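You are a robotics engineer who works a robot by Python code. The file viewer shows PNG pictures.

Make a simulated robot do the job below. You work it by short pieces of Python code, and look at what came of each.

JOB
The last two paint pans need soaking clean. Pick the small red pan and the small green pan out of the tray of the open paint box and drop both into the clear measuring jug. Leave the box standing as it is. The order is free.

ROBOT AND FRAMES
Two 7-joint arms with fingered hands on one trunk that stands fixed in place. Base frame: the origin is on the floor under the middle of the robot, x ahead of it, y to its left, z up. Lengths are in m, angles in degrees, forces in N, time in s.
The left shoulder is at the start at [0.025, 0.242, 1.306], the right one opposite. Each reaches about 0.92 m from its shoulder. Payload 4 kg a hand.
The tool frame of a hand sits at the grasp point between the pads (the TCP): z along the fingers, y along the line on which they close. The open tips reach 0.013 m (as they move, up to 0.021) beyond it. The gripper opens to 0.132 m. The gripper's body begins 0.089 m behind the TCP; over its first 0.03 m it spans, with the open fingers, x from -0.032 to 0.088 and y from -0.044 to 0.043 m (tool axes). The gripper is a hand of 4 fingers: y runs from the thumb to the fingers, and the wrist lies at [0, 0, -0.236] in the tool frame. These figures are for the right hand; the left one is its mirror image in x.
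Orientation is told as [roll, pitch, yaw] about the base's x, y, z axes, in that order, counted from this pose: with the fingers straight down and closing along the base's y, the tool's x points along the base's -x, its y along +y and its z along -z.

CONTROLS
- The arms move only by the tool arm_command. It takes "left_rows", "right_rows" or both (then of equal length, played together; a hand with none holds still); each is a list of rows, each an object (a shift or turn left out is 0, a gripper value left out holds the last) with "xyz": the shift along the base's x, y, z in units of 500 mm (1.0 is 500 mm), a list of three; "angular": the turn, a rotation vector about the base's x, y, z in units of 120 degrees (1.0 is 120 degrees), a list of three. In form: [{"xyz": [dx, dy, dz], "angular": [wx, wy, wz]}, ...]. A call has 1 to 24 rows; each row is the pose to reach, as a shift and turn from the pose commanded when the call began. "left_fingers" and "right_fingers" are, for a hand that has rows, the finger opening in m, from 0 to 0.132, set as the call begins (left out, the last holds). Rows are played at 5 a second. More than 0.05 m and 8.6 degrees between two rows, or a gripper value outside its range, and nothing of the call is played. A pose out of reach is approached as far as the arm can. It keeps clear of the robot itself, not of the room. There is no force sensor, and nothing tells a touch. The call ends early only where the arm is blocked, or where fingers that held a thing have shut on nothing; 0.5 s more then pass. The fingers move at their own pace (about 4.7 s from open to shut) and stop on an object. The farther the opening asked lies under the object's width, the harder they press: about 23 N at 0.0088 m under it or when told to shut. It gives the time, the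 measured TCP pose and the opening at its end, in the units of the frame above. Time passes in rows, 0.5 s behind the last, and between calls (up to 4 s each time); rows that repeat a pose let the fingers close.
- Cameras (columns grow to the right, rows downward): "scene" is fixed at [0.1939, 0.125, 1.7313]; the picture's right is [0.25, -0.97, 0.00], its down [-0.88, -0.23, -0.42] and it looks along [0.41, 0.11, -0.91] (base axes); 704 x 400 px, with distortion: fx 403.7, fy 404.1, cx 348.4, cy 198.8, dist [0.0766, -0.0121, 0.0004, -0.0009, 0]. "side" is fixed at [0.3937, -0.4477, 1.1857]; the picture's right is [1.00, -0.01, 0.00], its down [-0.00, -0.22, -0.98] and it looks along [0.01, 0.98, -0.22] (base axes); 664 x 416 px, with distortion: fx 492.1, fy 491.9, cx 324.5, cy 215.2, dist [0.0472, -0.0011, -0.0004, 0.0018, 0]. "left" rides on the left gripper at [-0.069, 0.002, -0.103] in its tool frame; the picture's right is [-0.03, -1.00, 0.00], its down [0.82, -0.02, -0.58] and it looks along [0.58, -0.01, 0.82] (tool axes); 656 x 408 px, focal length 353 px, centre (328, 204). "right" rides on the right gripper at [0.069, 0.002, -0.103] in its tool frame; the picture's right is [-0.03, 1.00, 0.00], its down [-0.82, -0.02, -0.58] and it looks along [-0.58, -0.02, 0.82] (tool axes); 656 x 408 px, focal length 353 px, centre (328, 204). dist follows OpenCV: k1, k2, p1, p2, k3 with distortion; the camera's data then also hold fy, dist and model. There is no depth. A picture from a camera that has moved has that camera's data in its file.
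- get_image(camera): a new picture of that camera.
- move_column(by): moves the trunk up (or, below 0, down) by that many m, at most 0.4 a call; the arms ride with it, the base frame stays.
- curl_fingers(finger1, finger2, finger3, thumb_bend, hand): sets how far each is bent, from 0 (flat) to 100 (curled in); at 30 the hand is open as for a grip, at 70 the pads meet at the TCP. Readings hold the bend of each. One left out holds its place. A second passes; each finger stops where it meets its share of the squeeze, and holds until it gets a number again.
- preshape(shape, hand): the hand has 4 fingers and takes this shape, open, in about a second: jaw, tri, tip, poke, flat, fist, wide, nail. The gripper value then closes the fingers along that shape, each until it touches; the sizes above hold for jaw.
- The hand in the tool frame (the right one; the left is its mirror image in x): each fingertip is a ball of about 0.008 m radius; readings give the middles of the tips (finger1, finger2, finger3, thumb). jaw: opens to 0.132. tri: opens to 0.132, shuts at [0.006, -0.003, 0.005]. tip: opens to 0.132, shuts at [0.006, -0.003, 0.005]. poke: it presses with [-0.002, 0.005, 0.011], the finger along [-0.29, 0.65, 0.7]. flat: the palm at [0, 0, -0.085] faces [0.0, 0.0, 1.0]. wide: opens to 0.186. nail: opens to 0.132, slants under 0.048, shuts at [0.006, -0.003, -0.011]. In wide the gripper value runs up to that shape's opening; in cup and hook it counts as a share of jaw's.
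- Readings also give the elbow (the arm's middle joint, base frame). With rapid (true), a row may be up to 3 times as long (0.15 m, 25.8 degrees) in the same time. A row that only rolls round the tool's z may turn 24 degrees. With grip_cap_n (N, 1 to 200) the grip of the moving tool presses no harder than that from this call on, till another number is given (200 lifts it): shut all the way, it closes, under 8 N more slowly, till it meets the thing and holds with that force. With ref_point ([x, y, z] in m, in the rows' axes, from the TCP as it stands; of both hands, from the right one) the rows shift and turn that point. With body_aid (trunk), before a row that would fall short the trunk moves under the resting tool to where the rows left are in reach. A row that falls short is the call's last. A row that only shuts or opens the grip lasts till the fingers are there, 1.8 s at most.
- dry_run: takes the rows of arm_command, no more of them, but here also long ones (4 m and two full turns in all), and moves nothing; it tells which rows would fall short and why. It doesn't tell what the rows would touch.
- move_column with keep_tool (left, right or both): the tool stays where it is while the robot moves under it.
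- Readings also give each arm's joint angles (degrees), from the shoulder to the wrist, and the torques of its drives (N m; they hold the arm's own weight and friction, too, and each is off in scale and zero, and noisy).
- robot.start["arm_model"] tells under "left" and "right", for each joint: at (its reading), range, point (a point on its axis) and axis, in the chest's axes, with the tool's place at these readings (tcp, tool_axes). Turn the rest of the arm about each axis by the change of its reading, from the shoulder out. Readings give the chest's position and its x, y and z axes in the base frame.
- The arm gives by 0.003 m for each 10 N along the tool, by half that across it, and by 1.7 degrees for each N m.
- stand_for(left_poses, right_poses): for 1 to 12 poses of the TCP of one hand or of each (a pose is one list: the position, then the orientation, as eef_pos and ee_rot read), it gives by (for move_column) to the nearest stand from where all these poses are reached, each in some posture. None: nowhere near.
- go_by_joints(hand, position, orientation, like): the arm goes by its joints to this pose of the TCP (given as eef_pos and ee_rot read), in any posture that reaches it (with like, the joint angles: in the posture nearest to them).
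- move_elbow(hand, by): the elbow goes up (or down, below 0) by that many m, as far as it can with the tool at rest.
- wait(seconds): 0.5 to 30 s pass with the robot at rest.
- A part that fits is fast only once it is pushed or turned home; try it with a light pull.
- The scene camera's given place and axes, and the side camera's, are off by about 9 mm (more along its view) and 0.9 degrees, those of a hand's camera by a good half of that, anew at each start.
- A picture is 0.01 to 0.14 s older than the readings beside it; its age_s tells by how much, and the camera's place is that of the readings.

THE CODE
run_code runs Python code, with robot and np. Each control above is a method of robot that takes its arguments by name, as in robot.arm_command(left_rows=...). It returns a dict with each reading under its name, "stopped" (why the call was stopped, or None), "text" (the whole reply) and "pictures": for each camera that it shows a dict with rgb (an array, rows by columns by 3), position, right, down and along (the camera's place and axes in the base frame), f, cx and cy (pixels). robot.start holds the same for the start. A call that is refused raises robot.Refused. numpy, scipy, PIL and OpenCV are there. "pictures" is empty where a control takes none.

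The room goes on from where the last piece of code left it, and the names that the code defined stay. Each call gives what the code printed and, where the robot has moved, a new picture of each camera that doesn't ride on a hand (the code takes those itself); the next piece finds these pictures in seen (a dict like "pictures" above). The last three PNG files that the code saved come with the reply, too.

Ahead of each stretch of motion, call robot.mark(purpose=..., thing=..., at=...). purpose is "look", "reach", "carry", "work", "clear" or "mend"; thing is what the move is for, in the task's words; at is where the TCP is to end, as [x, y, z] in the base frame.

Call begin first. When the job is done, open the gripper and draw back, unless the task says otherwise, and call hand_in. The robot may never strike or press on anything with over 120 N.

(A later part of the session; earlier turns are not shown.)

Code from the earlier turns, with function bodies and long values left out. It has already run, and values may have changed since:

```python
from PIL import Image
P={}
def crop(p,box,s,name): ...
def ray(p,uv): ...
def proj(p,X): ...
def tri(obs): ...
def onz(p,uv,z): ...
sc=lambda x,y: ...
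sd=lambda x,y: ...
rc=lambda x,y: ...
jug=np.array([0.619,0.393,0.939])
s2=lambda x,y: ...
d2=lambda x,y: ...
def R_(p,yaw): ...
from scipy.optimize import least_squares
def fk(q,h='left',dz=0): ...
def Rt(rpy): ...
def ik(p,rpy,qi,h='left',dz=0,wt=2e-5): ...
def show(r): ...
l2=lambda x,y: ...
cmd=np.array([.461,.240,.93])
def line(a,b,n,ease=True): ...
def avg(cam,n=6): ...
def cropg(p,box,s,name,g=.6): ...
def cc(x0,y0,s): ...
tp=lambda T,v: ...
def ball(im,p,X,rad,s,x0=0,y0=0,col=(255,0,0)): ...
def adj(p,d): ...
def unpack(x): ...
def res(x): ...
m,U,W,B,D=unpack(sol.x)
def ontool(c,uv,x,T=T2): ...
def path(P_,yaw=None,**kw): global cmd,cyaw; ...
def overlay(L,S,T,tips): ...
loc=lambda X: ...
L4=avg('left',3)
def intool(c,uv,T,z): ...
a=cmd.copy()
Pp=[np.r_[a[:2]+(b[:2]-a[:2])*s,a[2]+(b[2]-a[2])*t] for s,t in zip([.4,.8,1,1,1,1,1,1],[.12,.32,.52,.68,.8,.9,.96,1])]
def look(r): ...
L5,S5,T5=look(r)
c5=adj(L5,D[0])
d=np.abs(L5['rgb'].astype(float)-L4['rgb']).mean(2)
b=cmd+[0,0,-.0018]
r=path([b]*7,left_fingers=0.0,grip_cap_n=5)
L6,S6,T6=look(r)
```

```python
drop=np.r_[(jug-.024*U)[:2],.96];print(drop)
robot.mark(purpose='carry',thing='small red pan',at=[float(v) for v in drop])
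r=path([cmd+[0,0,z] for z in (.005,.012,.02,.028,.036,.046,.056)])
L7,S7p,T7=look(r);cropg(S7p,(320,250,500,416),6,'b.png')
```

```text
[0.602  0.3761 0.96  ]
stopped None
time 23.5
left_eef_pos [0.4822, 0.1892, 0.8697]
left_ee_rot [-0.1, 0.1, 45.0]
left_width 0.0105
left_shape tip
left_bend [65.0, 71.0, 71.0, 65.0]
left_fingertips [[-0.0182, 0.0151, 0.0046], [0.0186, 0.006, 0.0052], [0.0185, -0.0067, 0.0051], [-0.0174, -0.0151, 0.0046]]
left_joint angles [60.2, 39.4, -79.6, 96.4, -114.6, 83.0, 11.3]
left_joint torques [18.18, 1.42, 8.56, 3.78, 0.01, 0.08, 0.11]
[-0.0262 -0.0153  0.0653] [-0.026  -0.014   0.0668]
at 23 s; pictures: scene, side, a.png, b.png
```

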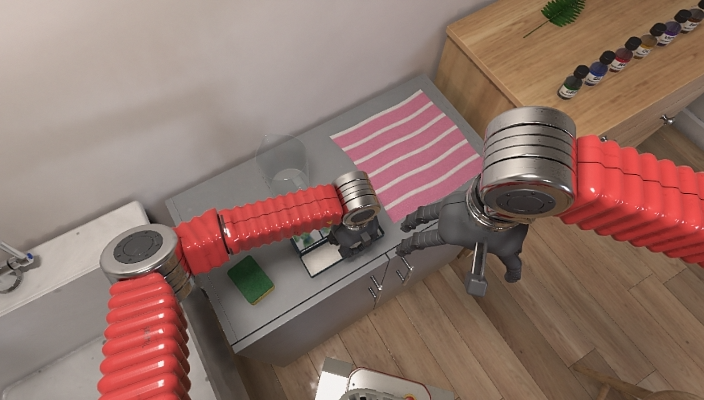

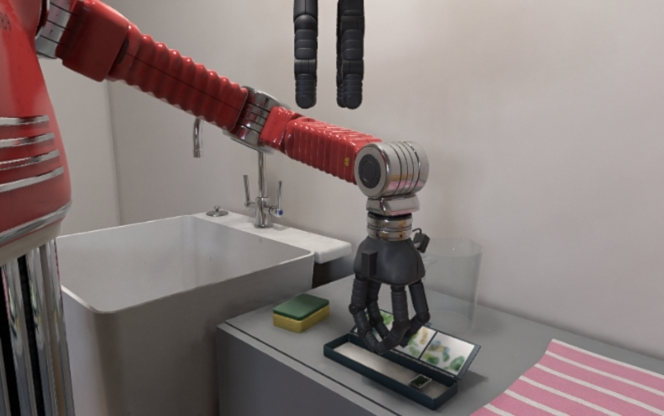

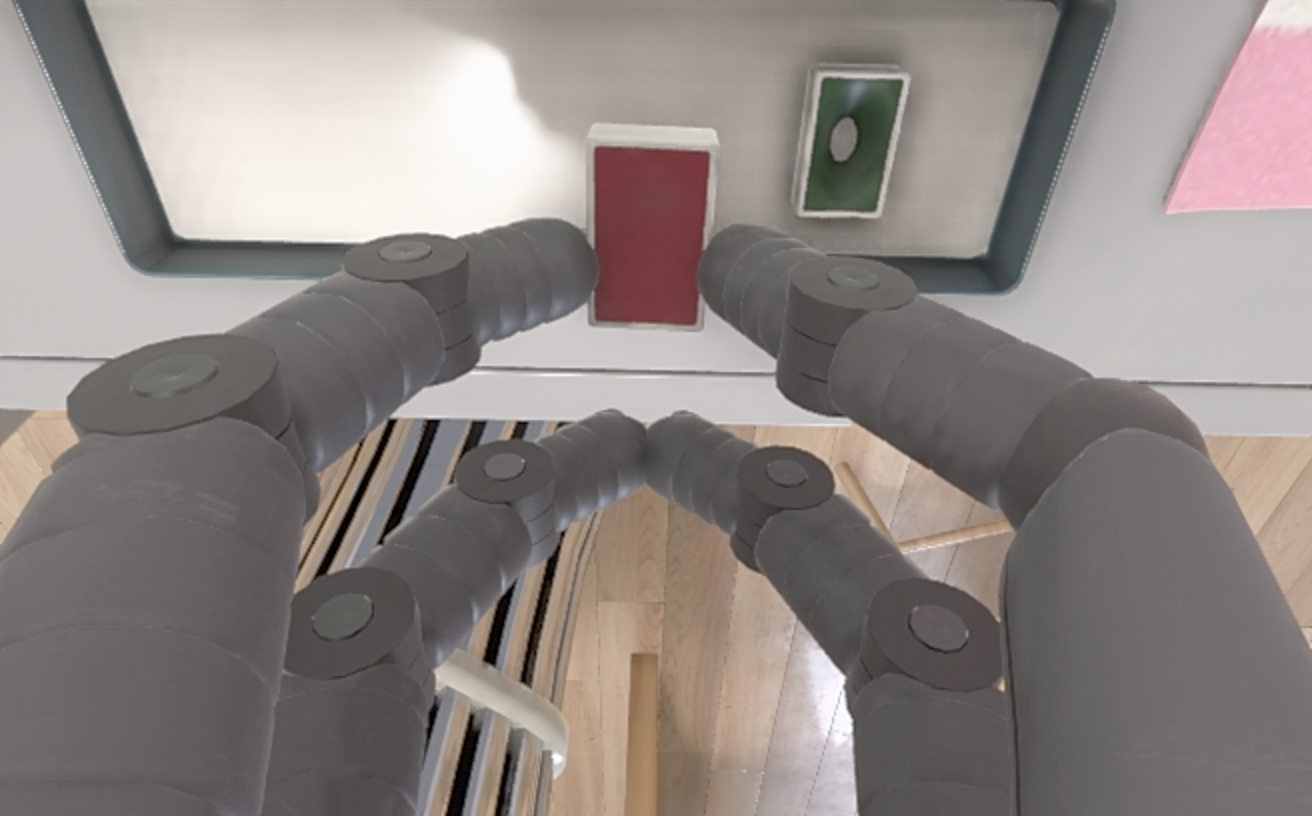

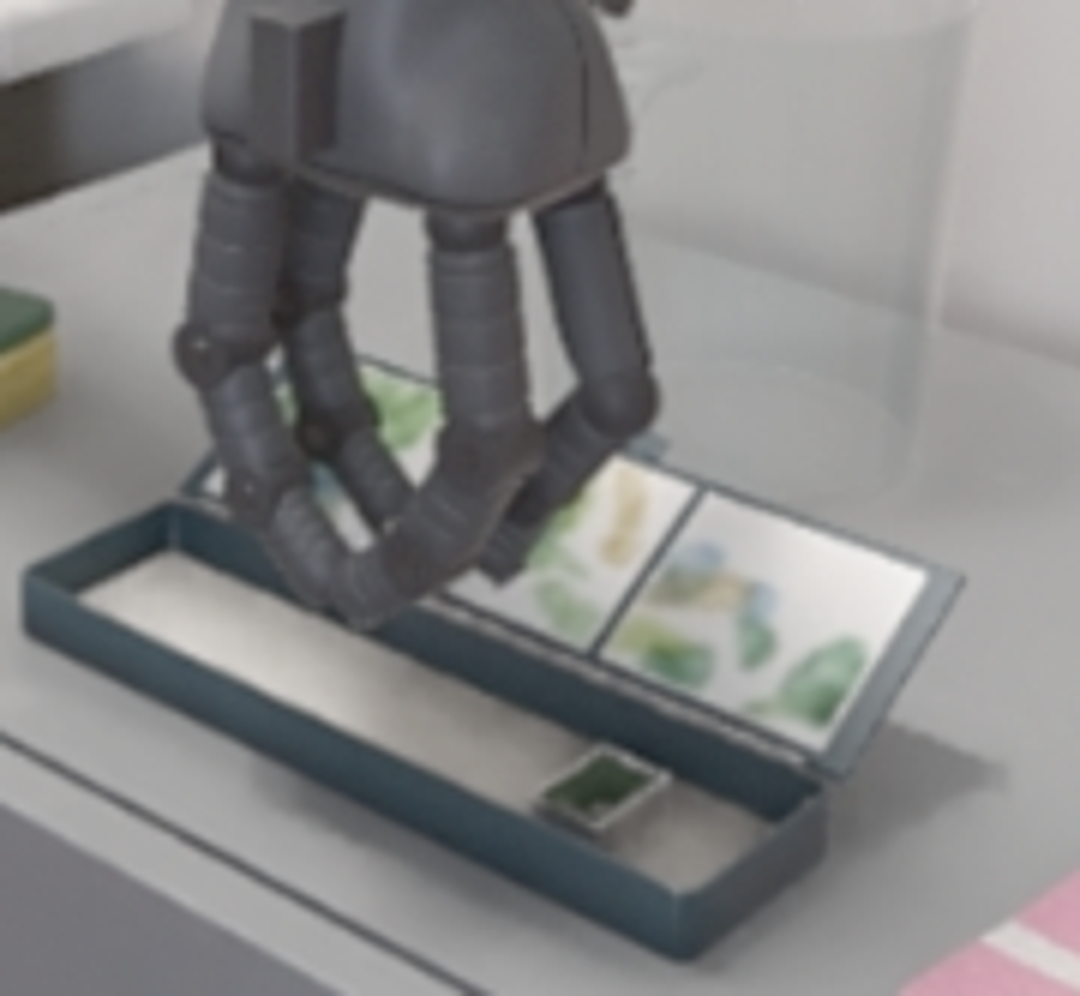

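```python
sa,na=adj(P['side'],D[1]),adj(P['scene'],D[2])
jug,e=tri([(na,s2(360,322)),(sa,d2(392,155))]);print(jug,e)
drop=np.r_[(jug-.010*U)[:2],jug[2]+.003]
robot.mark(purpose='carry',thing='small red pan',at=[float(v) for v in drop])
def bez(Pc,n):
    Pc=np.array(Pc,float);t=np.linspace(0,1,400)[:,None]
    C=(1-t)**3*Pc[0]+3*(1-t)**2*t*Pc[1]+3*(1-t)*t**2*Pc[2]+t**3*Pc[3]
    L=np.r_[0,np.cumsum(np.linalg.norm(np.diff(C,axis=0),axis=1))]
    s=np.arange(1,n+1)/n;s=.25*s+.75*(1-np.cos(np.pi*s))/2
    return [np.array([np.interp(v*L[-1],L,C[:,k]) for k in range(3)]) for v in s]
over=drop+[0,0,.025]
Pp=bez([cmd,np.r_[cmd[:2],1.0],np.r_[(over-.06*U)[:2],1.03],over],18)
for p in Pp: print(p,round(np.linalg.norm((p-jug)[:2]),3))
assert all(p[2]>.965 for p in Pp if np.linalg.norm((p-jug)[:2])<.16)
r=path(Pp)
L8,S8p,T8=look(r);cropg(S8p,(380,150,530,350),5,'b.png',1)
```

```text
[0.6172 0.3931 0.9406] [0.0025, 0.0025]
[0.4815 0.1904 0.8773] 0.244
[0.4818 0.1911 0.8869] 0.243
[0.4829 0.193  0.8997] 0.241
[0.4852 0.197  0.9151] 0.236
[0.4893 0.2041 0.932 ] 0.228
[0.4954 0.2147 0.9491] 0.216
[0.5037 0.229  0.9649] 0.2
[0.514  0.2462 0.9783] 0.18
[0.5256 0.2655 0.9885] 0.157
[0.5381 0.2857 0.9953] 0.133
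[0.5508 0.3058 0.9987] 0.11
[0.5634 0.3249 0.999 ] 0.087
[0.5752 0.3422 0.9964] 0.066
[0.5858 0.3569 0.9916] 0.048
[0.5948 0.3686 0.9854] 0.033
[0.602  0.3772 0.9787] 0.022
[0.607  0.3829 0.9728] 0.014
[0.6101 0.3861 0.9686] 0.01
stopped None
time 27.6
left_eef_pos [0.6101, 0.3856, 0.9679]
left_ee_rot [-0.1, 0.1, 45.0]
left_width 0.0104
left_shape tip
left_bend [66.0, 71.0, 71.0, 65.0]
left_fingertips [[-0.0182, 0.0151, 0.0046], [0.0186, 0.006, 0.0052], [0.0185, -0.0067, 0.0051], [-0.0174, -0.0151, 0.0046]]
left_joint angles [72.4, 43.3, -72.4, 64.3, -104.1, 88.1, -26.0]
left_joint torques [20.37, 3.09, 7.77, 3.37, -0.15, -0.06, 0.21]
[0.2029 0.034  0.1635] [0.2033 0.0343 0.1642]
at 28 s; pictures: scene, side, a.png, b.png
```

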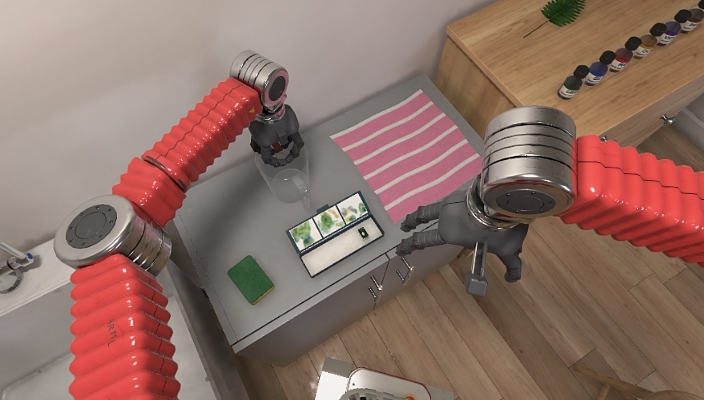

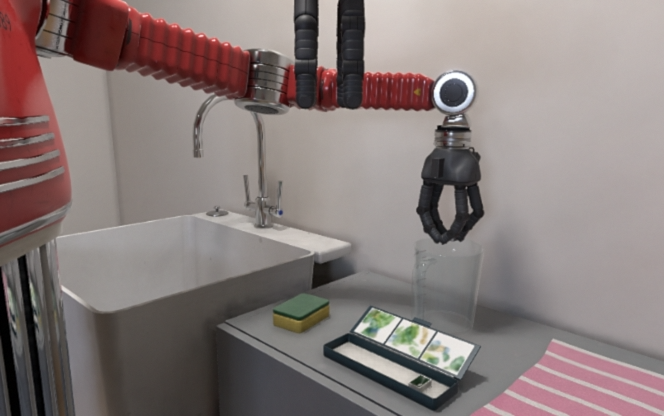

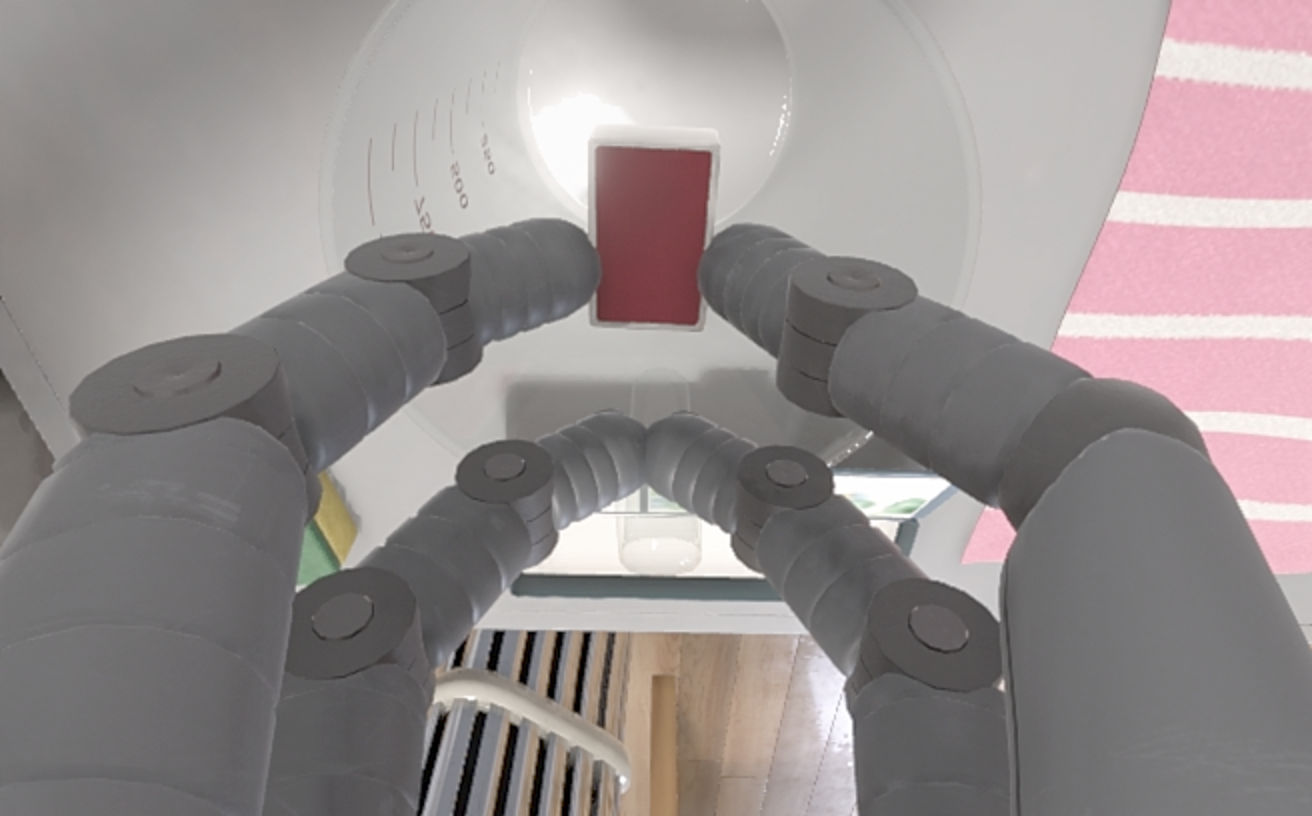

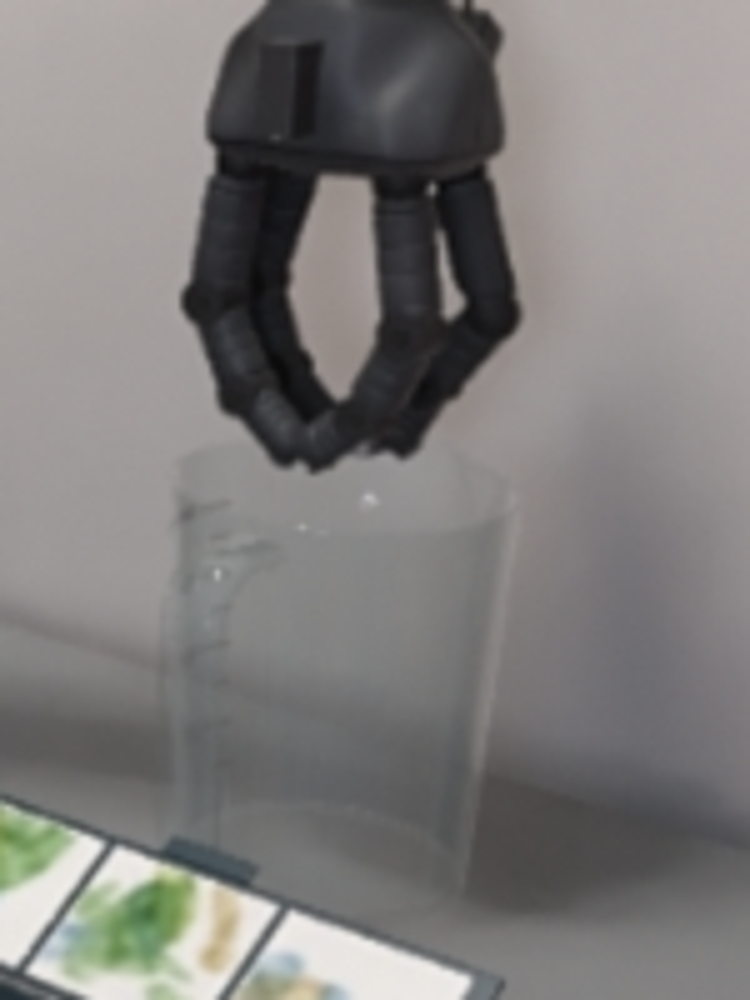

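```python
c8=adj(L8,D[0])
X=np.array([onz(c8,l2(*q),.943) for q in [(319,200),(392,3),(903,3),(981,200),(410,428),(868,440)]])
f=least_squares(lambda v:np.linalg.norm(X[:,:2]-v[:2],axis=1)-v[2],[.617,.393,.056]);print(f.x,f.fun)
assert np.linalg.norm(f.x[:2]-jug[:2])<.006
r=path(line(cmd,drop,4))
robot.mark(purpose='clear',thing='small red pan',at=[float(v) for v in drop])
r=path([cmd]*3,left_fingers=.029)
L9,S9,T9=look(r);cropg(S9,(380,150,530,350),5,'b.png',1)
```

```text
[0.6132 0.3898 0.0608] [-0.0005 -0.      0.0001  0.0003  0.0006 -0.0005]
stopped None
time 28.7
left_eef_pos [0.6098, 0.3864, 0.9425]
left_ee_rot [0.0, 0.1, 45.0]
left_width 0.0104
left_shape tip
left_bend [66.0, 71.0, 71.0, 65.0]
left_fingertips [[-0.0182, 0.0151, 0.0046], [0.0186, 0.006, 0.0052], [0.0185, -0.0067, 0.0051], [-0.0174, -0.0151, 0.0046]]
left_joint angles [70.4, 42.5, -72.9, 62.6, -104.6, 85.4, -26.7]
left_joint torques [20.17, 2.42, 7.54, 3.38, -0.16, -0.14, 0.21]
stopped None
time 30.4
left_eef_pos [0.6099, 0.3862, 0.9427]
left_ee_rot [-0.1, 0.1, 45.0]
left_width 0.0302
left_shape tip
left_bend [61.0, 61.0, 62.0, 61.0]
left_fingertips [[-0.0178, 0.0232, 0.0043], [0.0183, 0.0222, 0.005], [0.0176, -0.022, 0.0048], [-0.018, -0.0233, 0.0053]]
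left_joint angles [70.4, 42.5, -72.9, 62.6, -104.7, 85.4, -26.6]
left_joint torques [20.42, 2.88, 7.66, 3.34, -0.05, -0.01, 0.14]
[0.2032 0.0346 0.1383] [0.2033 0.0343 0.1392]
at 30 s; pictures: scene, side, a.png, b.png
```

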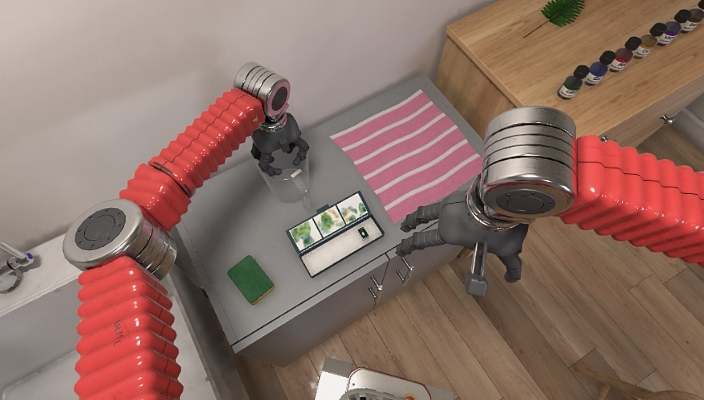

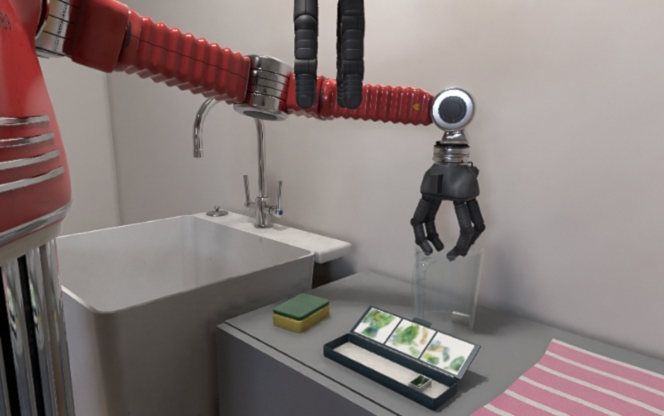

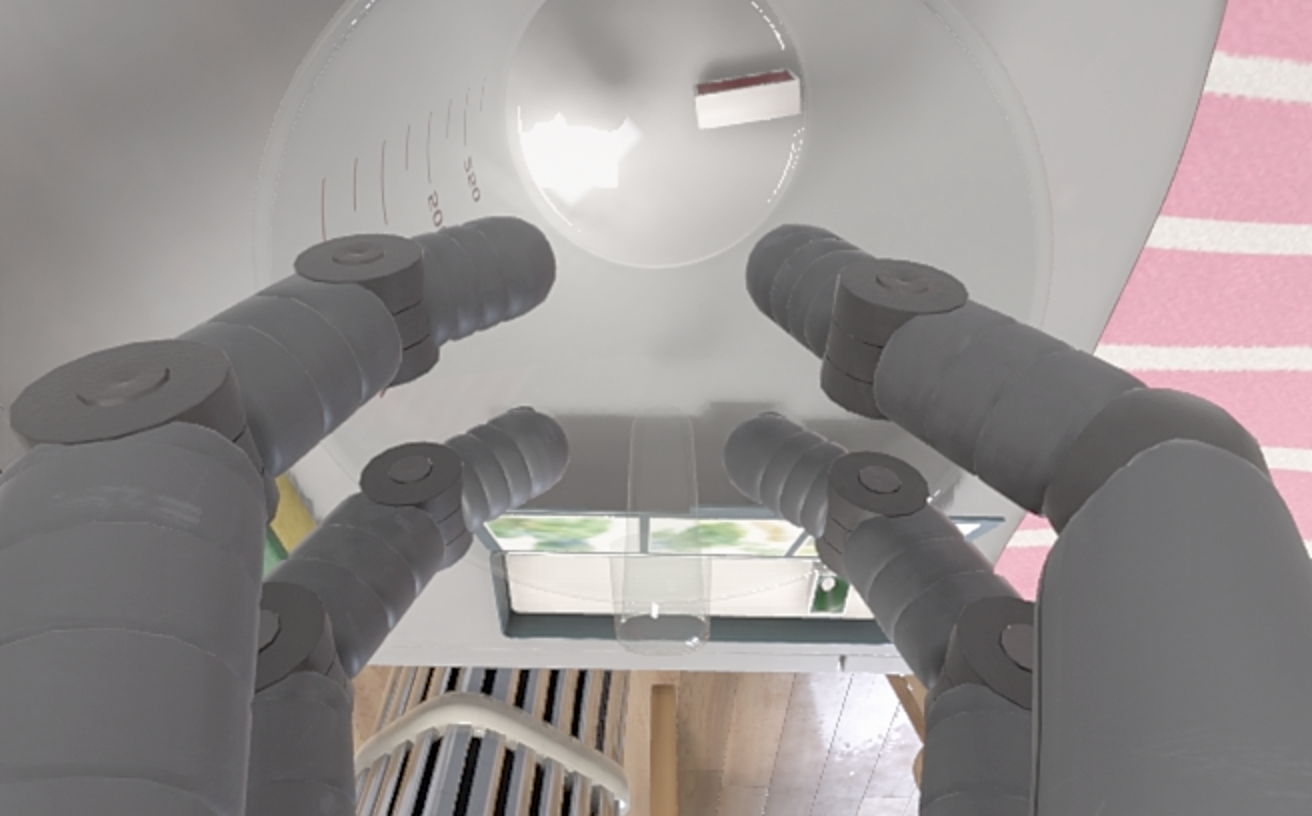

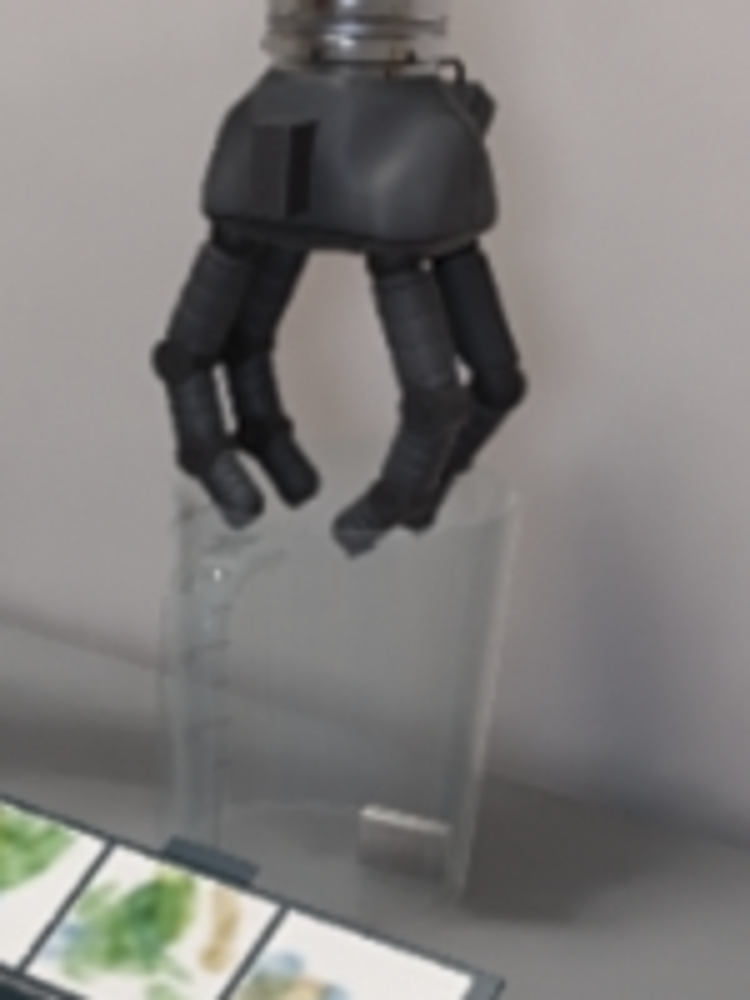

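```python
gG=B(-.0252,-.0555,.0126)
robot.mark(purpose='reach',thing='small green pan',at=[float(v) for v in gG])
hv=np.r_[gG[:2],.85]
Pp=bez([cmd,cmd+[0,0,.11],np.r_[hv[:2],1.0],hv],18)
for p in Pp: print(p,round(np.linalg.norm((p-jug)[:2]),3))
assert all(p[2]>.968 for p in Pp if .018<np.linalg.norm((p-jug)[:2])<.15)
r=path(Pp)
L10,S10,T10=look(r);cropg(S10,(335,285,495,416),7,'b.png')
```

```text
[0.61   0.3857 0.9506] 0.01
[0.6091 0.3838 0.9615] 0.012
[0.6066 0.378  0.9749] 0.018
[0.6014 0.3662 0.988 ] 0.031
[0.5936 0.3485 0.9974] 0.05
[0.584  0.3268 1.0016] 0.074
[0.5735 0.3028 1.0009] 0.1
[0.5625 0.2779 0.9956] 0.128
[0.5517 0.2535 0.9862] 0.154
[0.5416 0.2304 0.9732] 0.179
[0.5325 0.2098 0.9571] 0.202
[0.525  0.1927 0.9388] 0.221
[0.5192 0.1795 0.9193] 0.235
[0.5152 0.1705 0.9001] 0.245
[0.5128 0.1651 0.8827] 0.251
[0.5117 0.1625 0.868 ] 0.254
[0.5113 0.1615 0.857 ] 0.255
[0.5112 0.1614 0.85  ] 0.255
stopped None
time 34.5
left_eef_pos [0.5095, 0.1627, 0.8497]
left_ee_rot [0.0, 0.1, 45.0]
left_width 0.0302
left_shape tip
left_bend [61.0, 61.0, 62.0, 61.0]
left_fingertips [[-0.0178, 0.0232, 0.0043], [0.0183, 0.0222, 0.005], [0.0176, -0.022, 0.0048], [-0.018, -0.0233, 0.0053]]
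left_joint angles [60.6, 32.3, -80.7, 86.7, -115.2, 81.1, 9.1]
left_joint torques [19.71, 1.15, 8.25, 3.75, -0.09, -0.08, 0.1]
[-0.0255 -0.0534  0.0453] [-0.0252 -0.0555  0.0456]
at 34 s; pictures: scene, side, a.png, b.png
```

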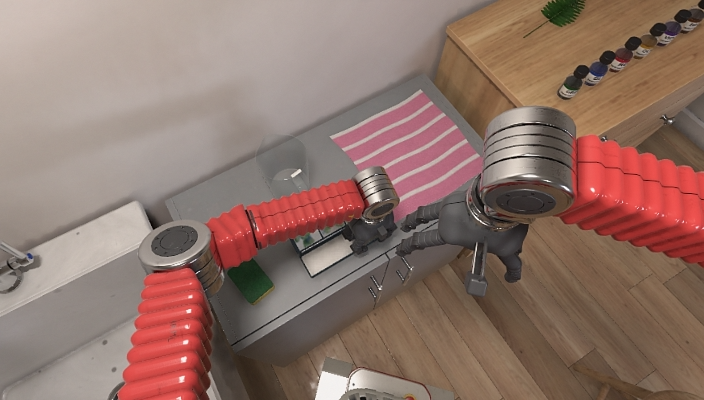

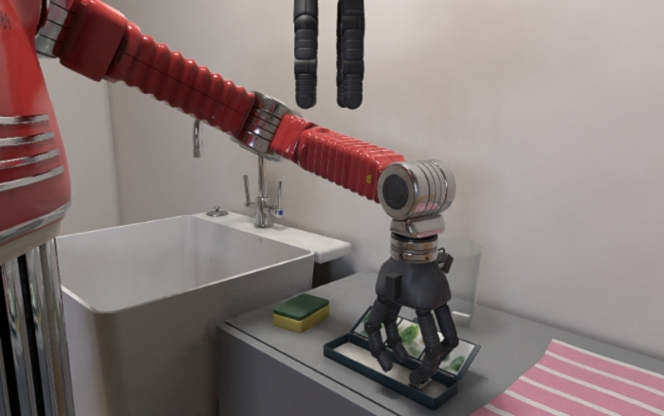

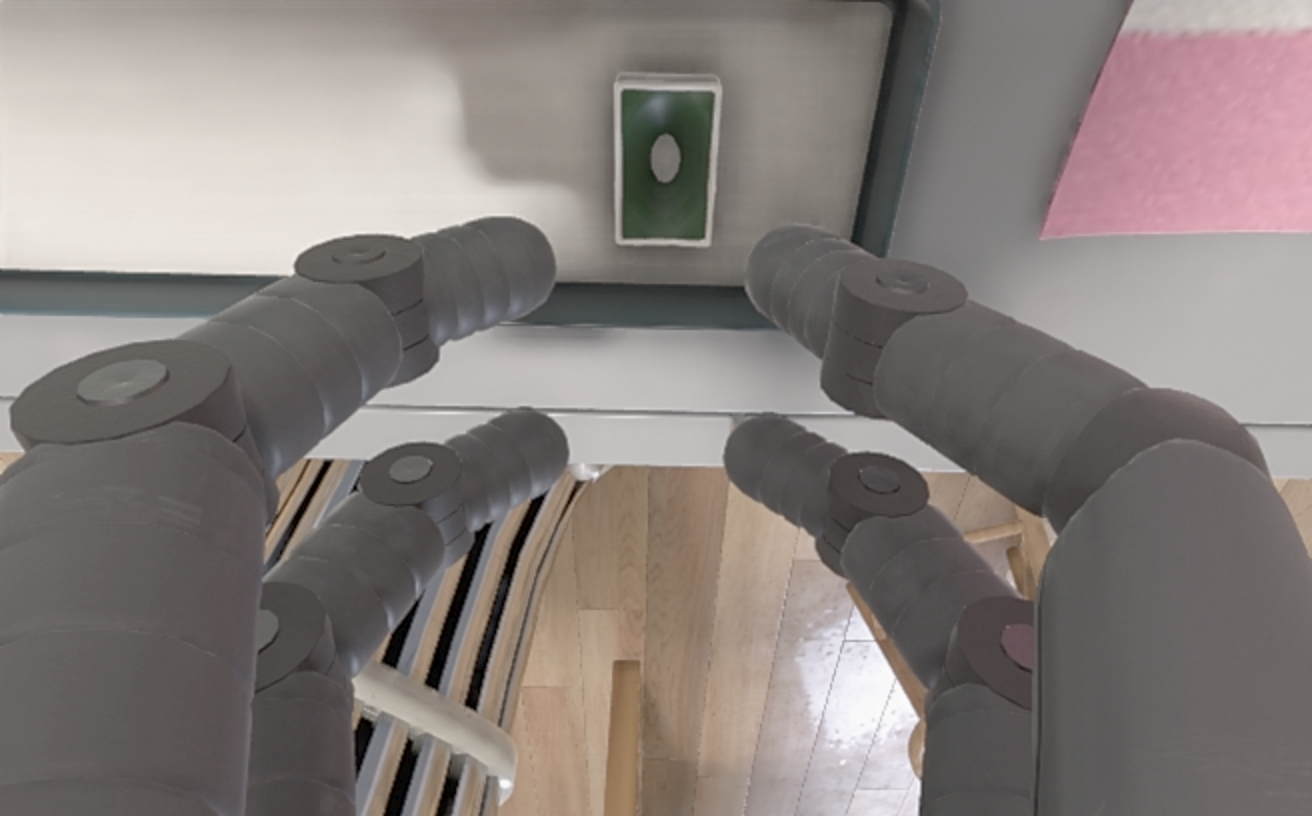

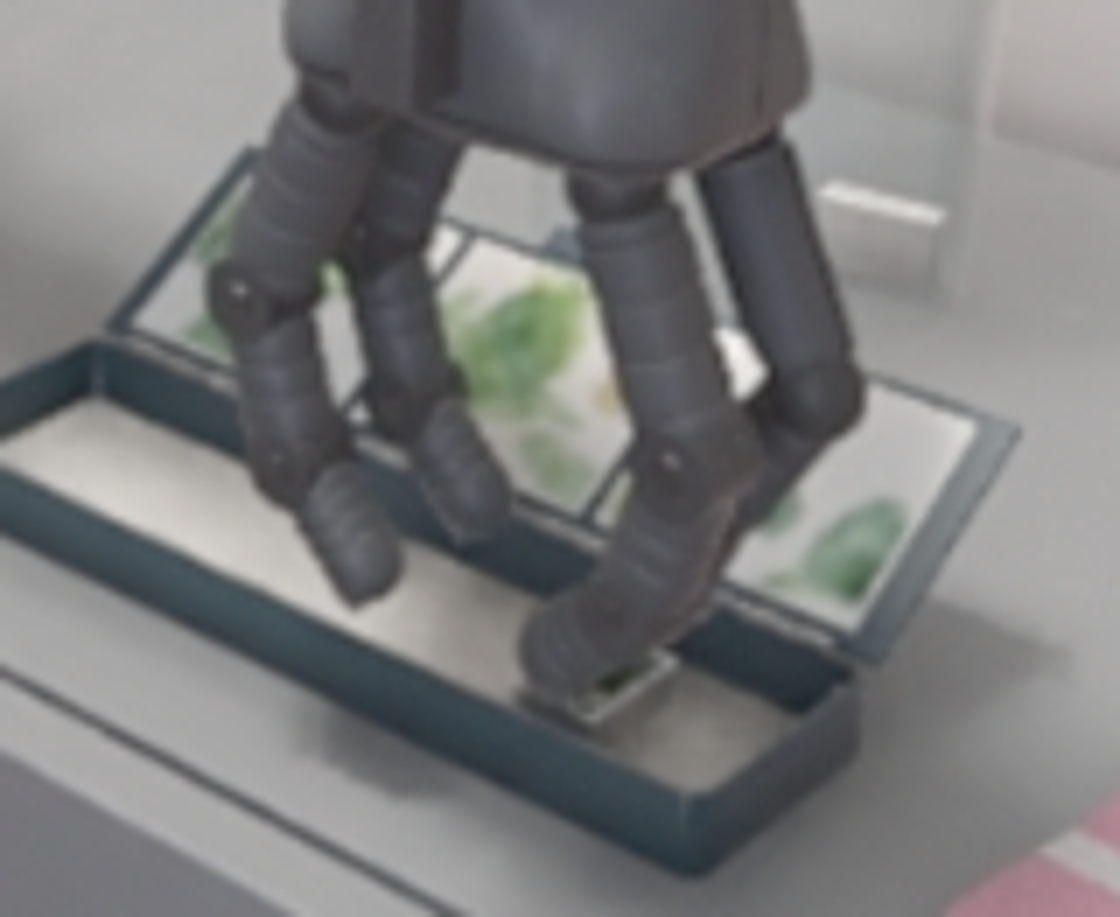

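```python
a=cmd.copy();b=a-.0005*W+.0015*U;b[2]=.8180
Pp=[np.r_[a[:2]+(b[:2]-a[:2])*s,a[2]+(b[2]-a[2])*t] for s,t in zip([.4,.8,1,1,1,1,1],[.14,.36,.57,.74,.87,.95,1])]
r=path(Pp)
L11,S11,T11=look(r);cropg(S11,(335,285,495,416),7,'b.png')
```

```text
stopped None
time 36.4
left_eef_pos [0.5123, 0.1623, 0.8171]
left_ee_rot [-0.1, 0.1, 45.0]
left_width 0.0302
left_shape tip
left_bend [61.0, 61.0, 62.0, 61.0]
left_fingertips [[-0.0181, 0.0215, 0.005], [0.0183, 0.0222, 0.005], [0.0176, -0.022, 0.0048], [-0.018, -0.0233, 0.0053]]
left_joint angles [58.6, 30.6, -81.7, 82.3, -116.7, 77.9, 7.4]
left_joint torques [18.36, 1.28, 7.51, 3.94, -0.18, -0.01, 0.19]
[-0.0238 -0.0556  0.0127] [-0.0237 -0.056   0.0136]
at 36 s; pictures: scene, side, a.png, b.png
```

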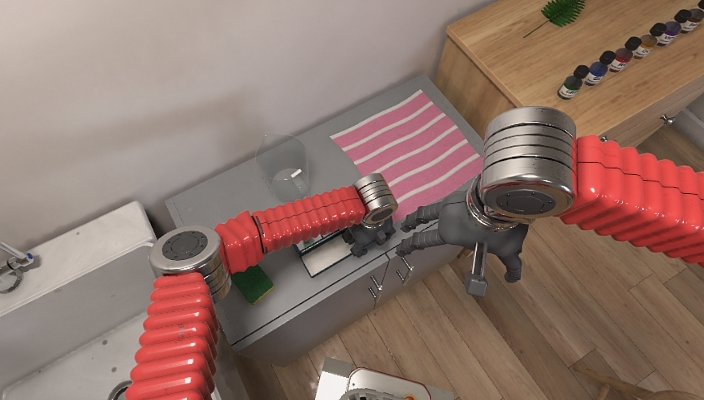

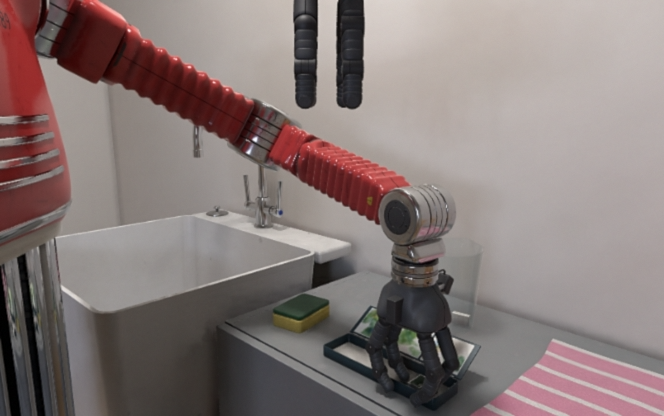

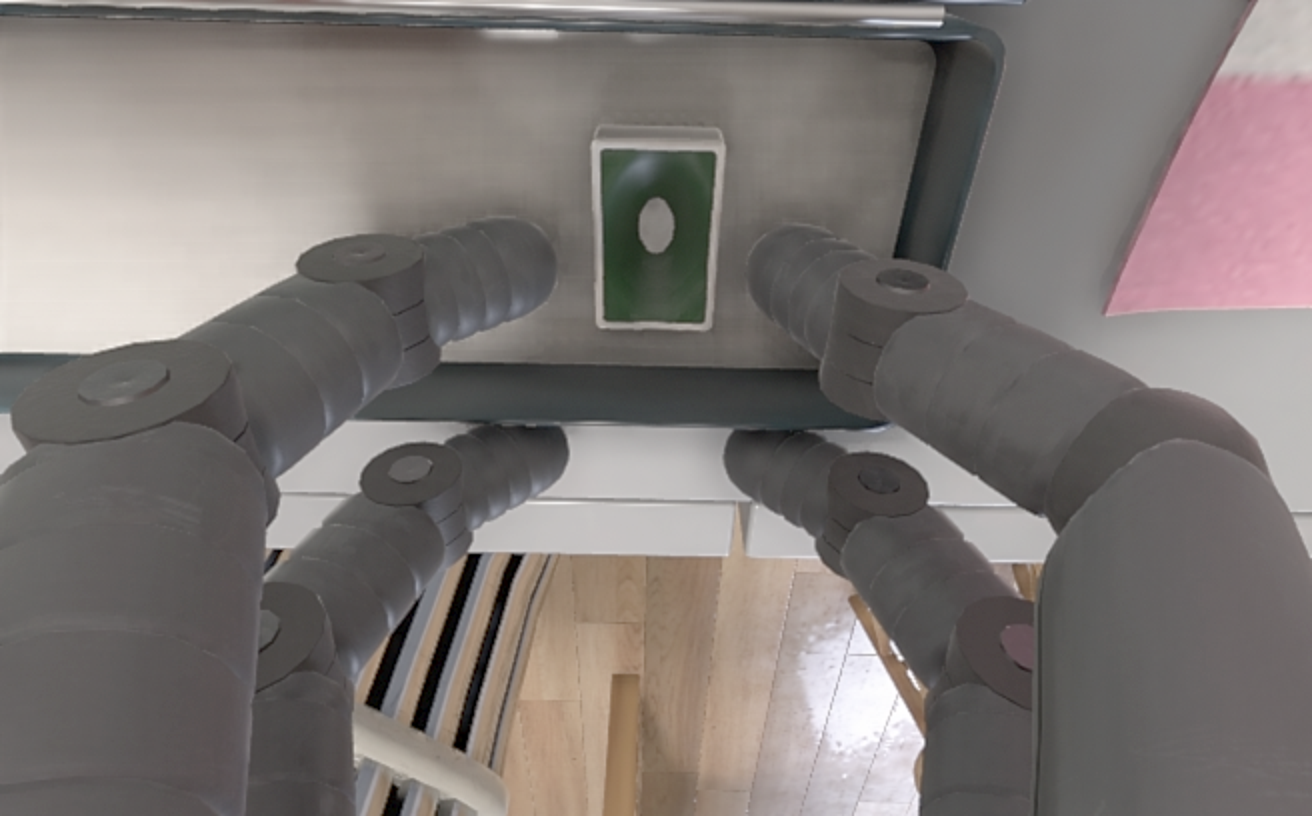

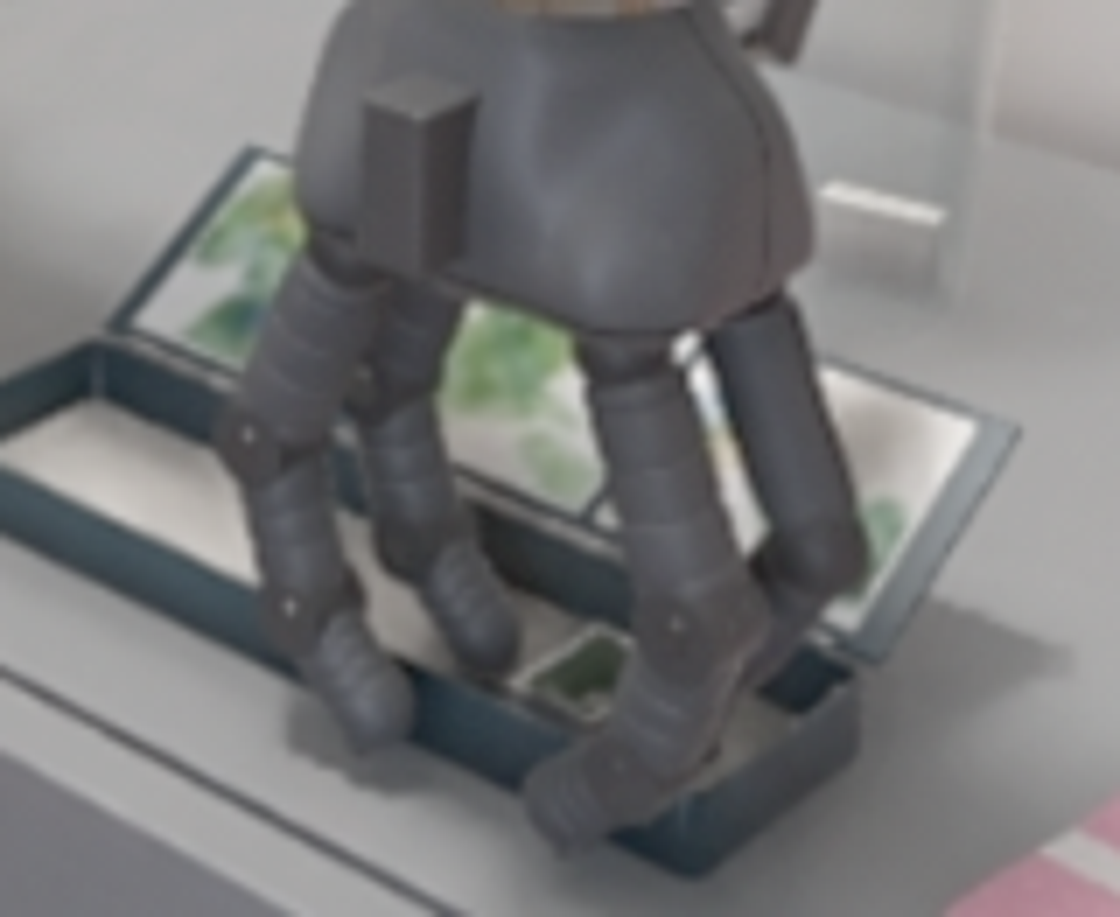

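```python
r=path([cmd+[0,0,-.0005]]*6,left_fingers=0.0,grip_cap_n=5)
t=np.array(r['left_fingertips']);gap=t[0,1]-t[3,1];print('gap',gap)
if .027<gap<.035:
    robot.mark(purpose='carry',thing='small green pan',at=[float(v) for v in drop])
    r=path([cmd+[0,0,z] for z in (.005,.012,.02,.028,.036,.046,.056)])
L12,S12,T12=look(r);cropg(S12,(320,250,500,416),6,'b.png')
```

```text
stopped None
time 39.1
left_eef_pos [0.5121, 0.1619, 0.8169]
left_ee_rot [-0.1, 0.1, 45.0]
left_width 0.0109
left_shape tip
left_bend [65.0, 71.0, 71.0, 65.0]
left_fingertips [[-0.0178, 0.0161, 0.0041], [0.0173, 0.006, 0.0053], [0.0185, -0.0059, 0.0051], [-0.0184, -0.0151, 0.004]]
left_joint angles [58.6, 30.6, -81.7, 82.3, -116.7, 77.8, 7.5]
left_joint torques [18.46, 0.99, 7.74, 4.11, -0.07, 0.04, 0.15]
gap 0.0312
stopped None
time 40.9
left_eef_pos [0.512, 0.1616, 0.8724]
left_ee_rot [-0.1, 0.0, 45.0]
left_width 0.0107
left_shape tip
left_bend [65.0, 71.0, 71.0, 65.0]
left_fingertips [[-0.0178, 0.0161, 0.0041], [0.0173, 0.006, 0.0053], [0.0185, -0.0059, 0.0051], [-0.0184, -0.0151, 0.004]]
left_joint angles [62.3, 33.0, -79.8, 88.6, -113.9, 83.5, 9.8]
left_joint torques [18.55, 1.26, 8.3, 3.85, -0.05, -0.04, 0.15]
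[-0.0245 -0.0559  0.068 ] [-0.0237 -0.056   0.0691]
at 41 s; pictures: scene, side, a.png, b.png
```

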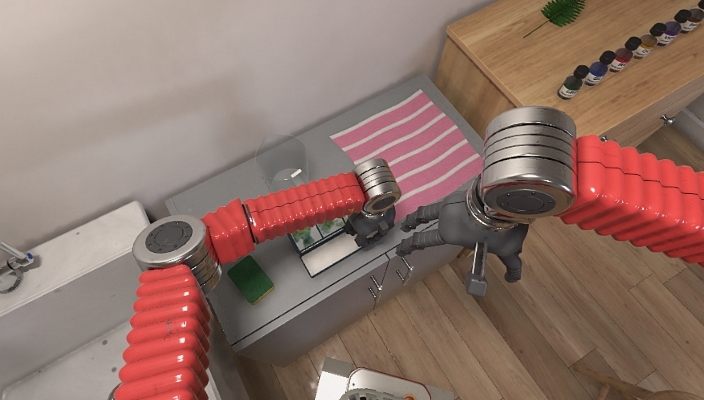

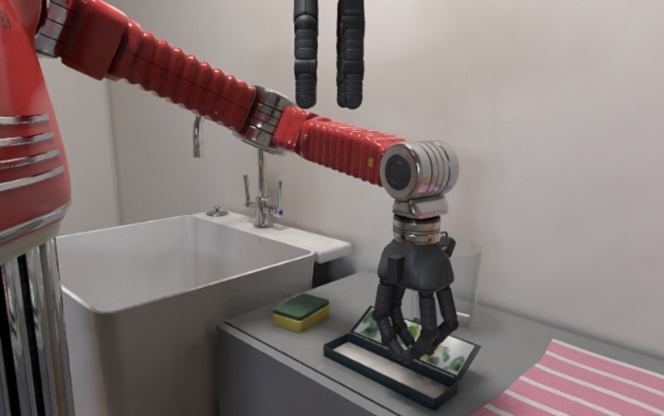

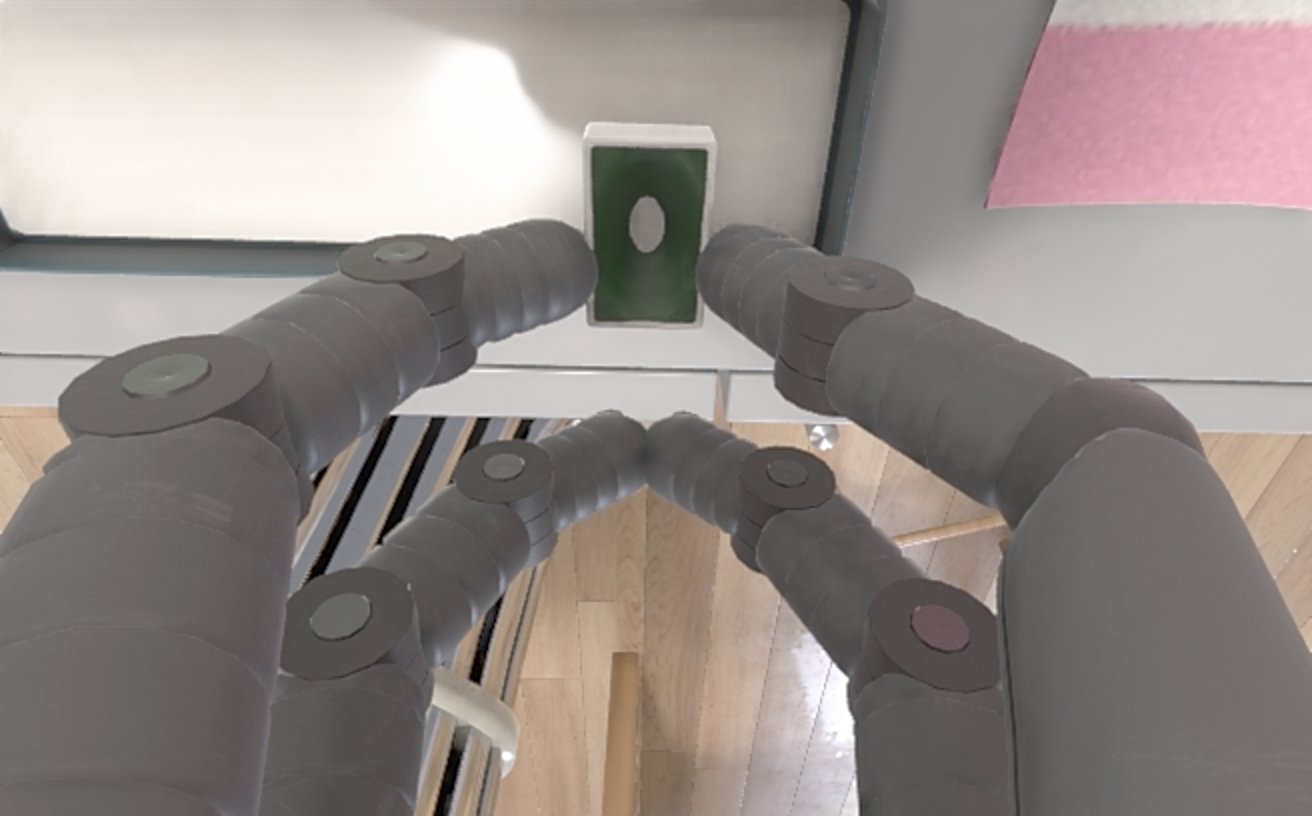

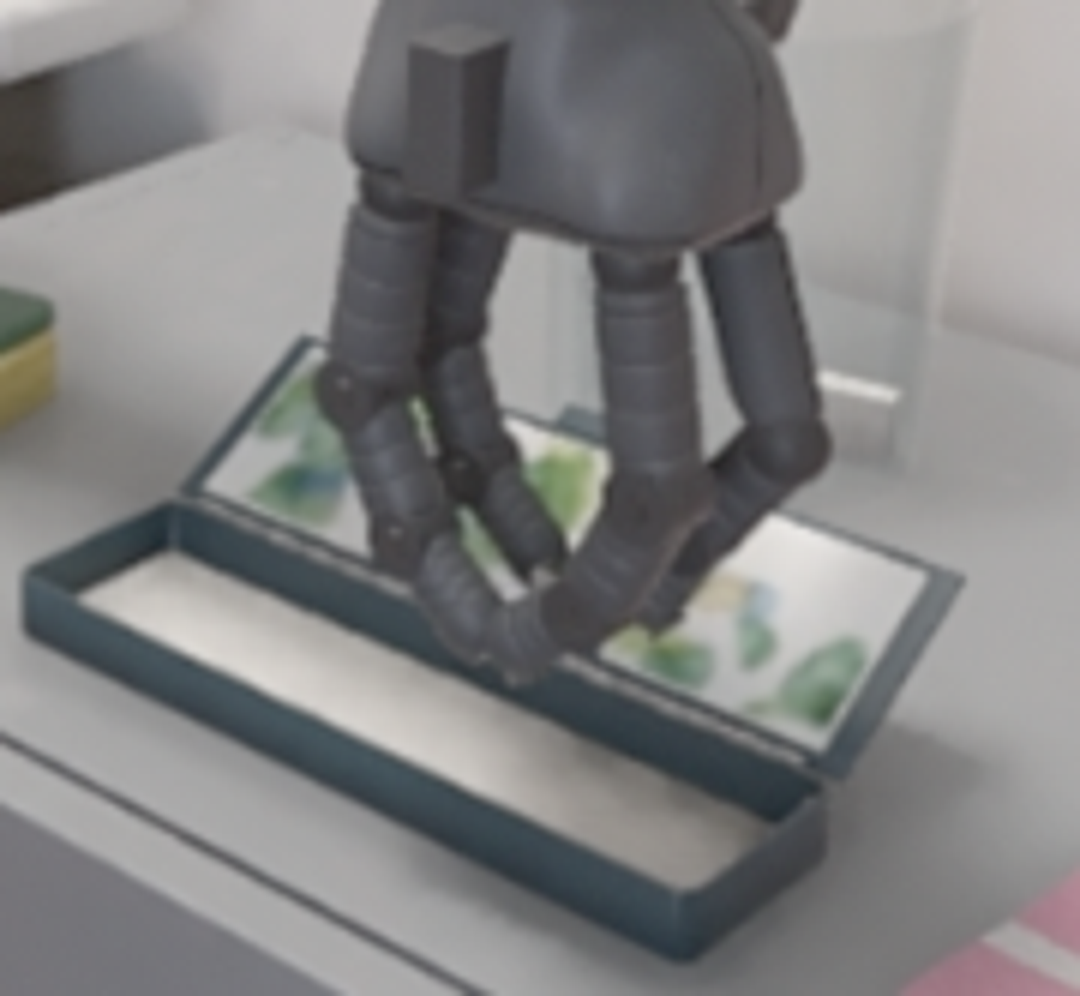

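```python
drop2=drop-.004*U
robot.mark(purpose='carry',thing='small green pan',at=[float(v) for v in drop2])
Pp=bez([cmd,np.r_[cmd[:2],1.0],drop2+[0,0,.10],drop2],21)
assert all(p[2]>.968 for p in Pp if .025<np.linalg.norm((p-jug)[:2])<.15)
r=path(Pp)
L13,S13,T13=look(r);cropg(S13,(380,150,530,350),5,'b.png',1)
```

```text
stopped None
time 45.6
left_eef_pos [0.6074, 0.3834, 0.9439]
left_ee_rot [0.0, -0.1, 44.9]
left_width 0.0095
left_shape tip
left_bend [64.0, 71.0, 71.0, 66.0]
left_fingertips [[-0.0179, 0.0168, 0.0066], [0.0173, 0.006, 0.0053], [0.0185, -0.0059, 0.0051], [-0.0176, -0.0143, 0.0048]]
left_joint angles [70.5, 42.8, -73.4, 63.4, -104.4, 85.2, -26.1]
left_joint torques [20.15, 2.81, 7.67, 3.09, -0.09, 0.04, 0.17]
[0.1995 0.0344 0.1395] [0.1993 0.0343 0.1392]
at 46 s; pictures: scene, side, a.png, b.png
```

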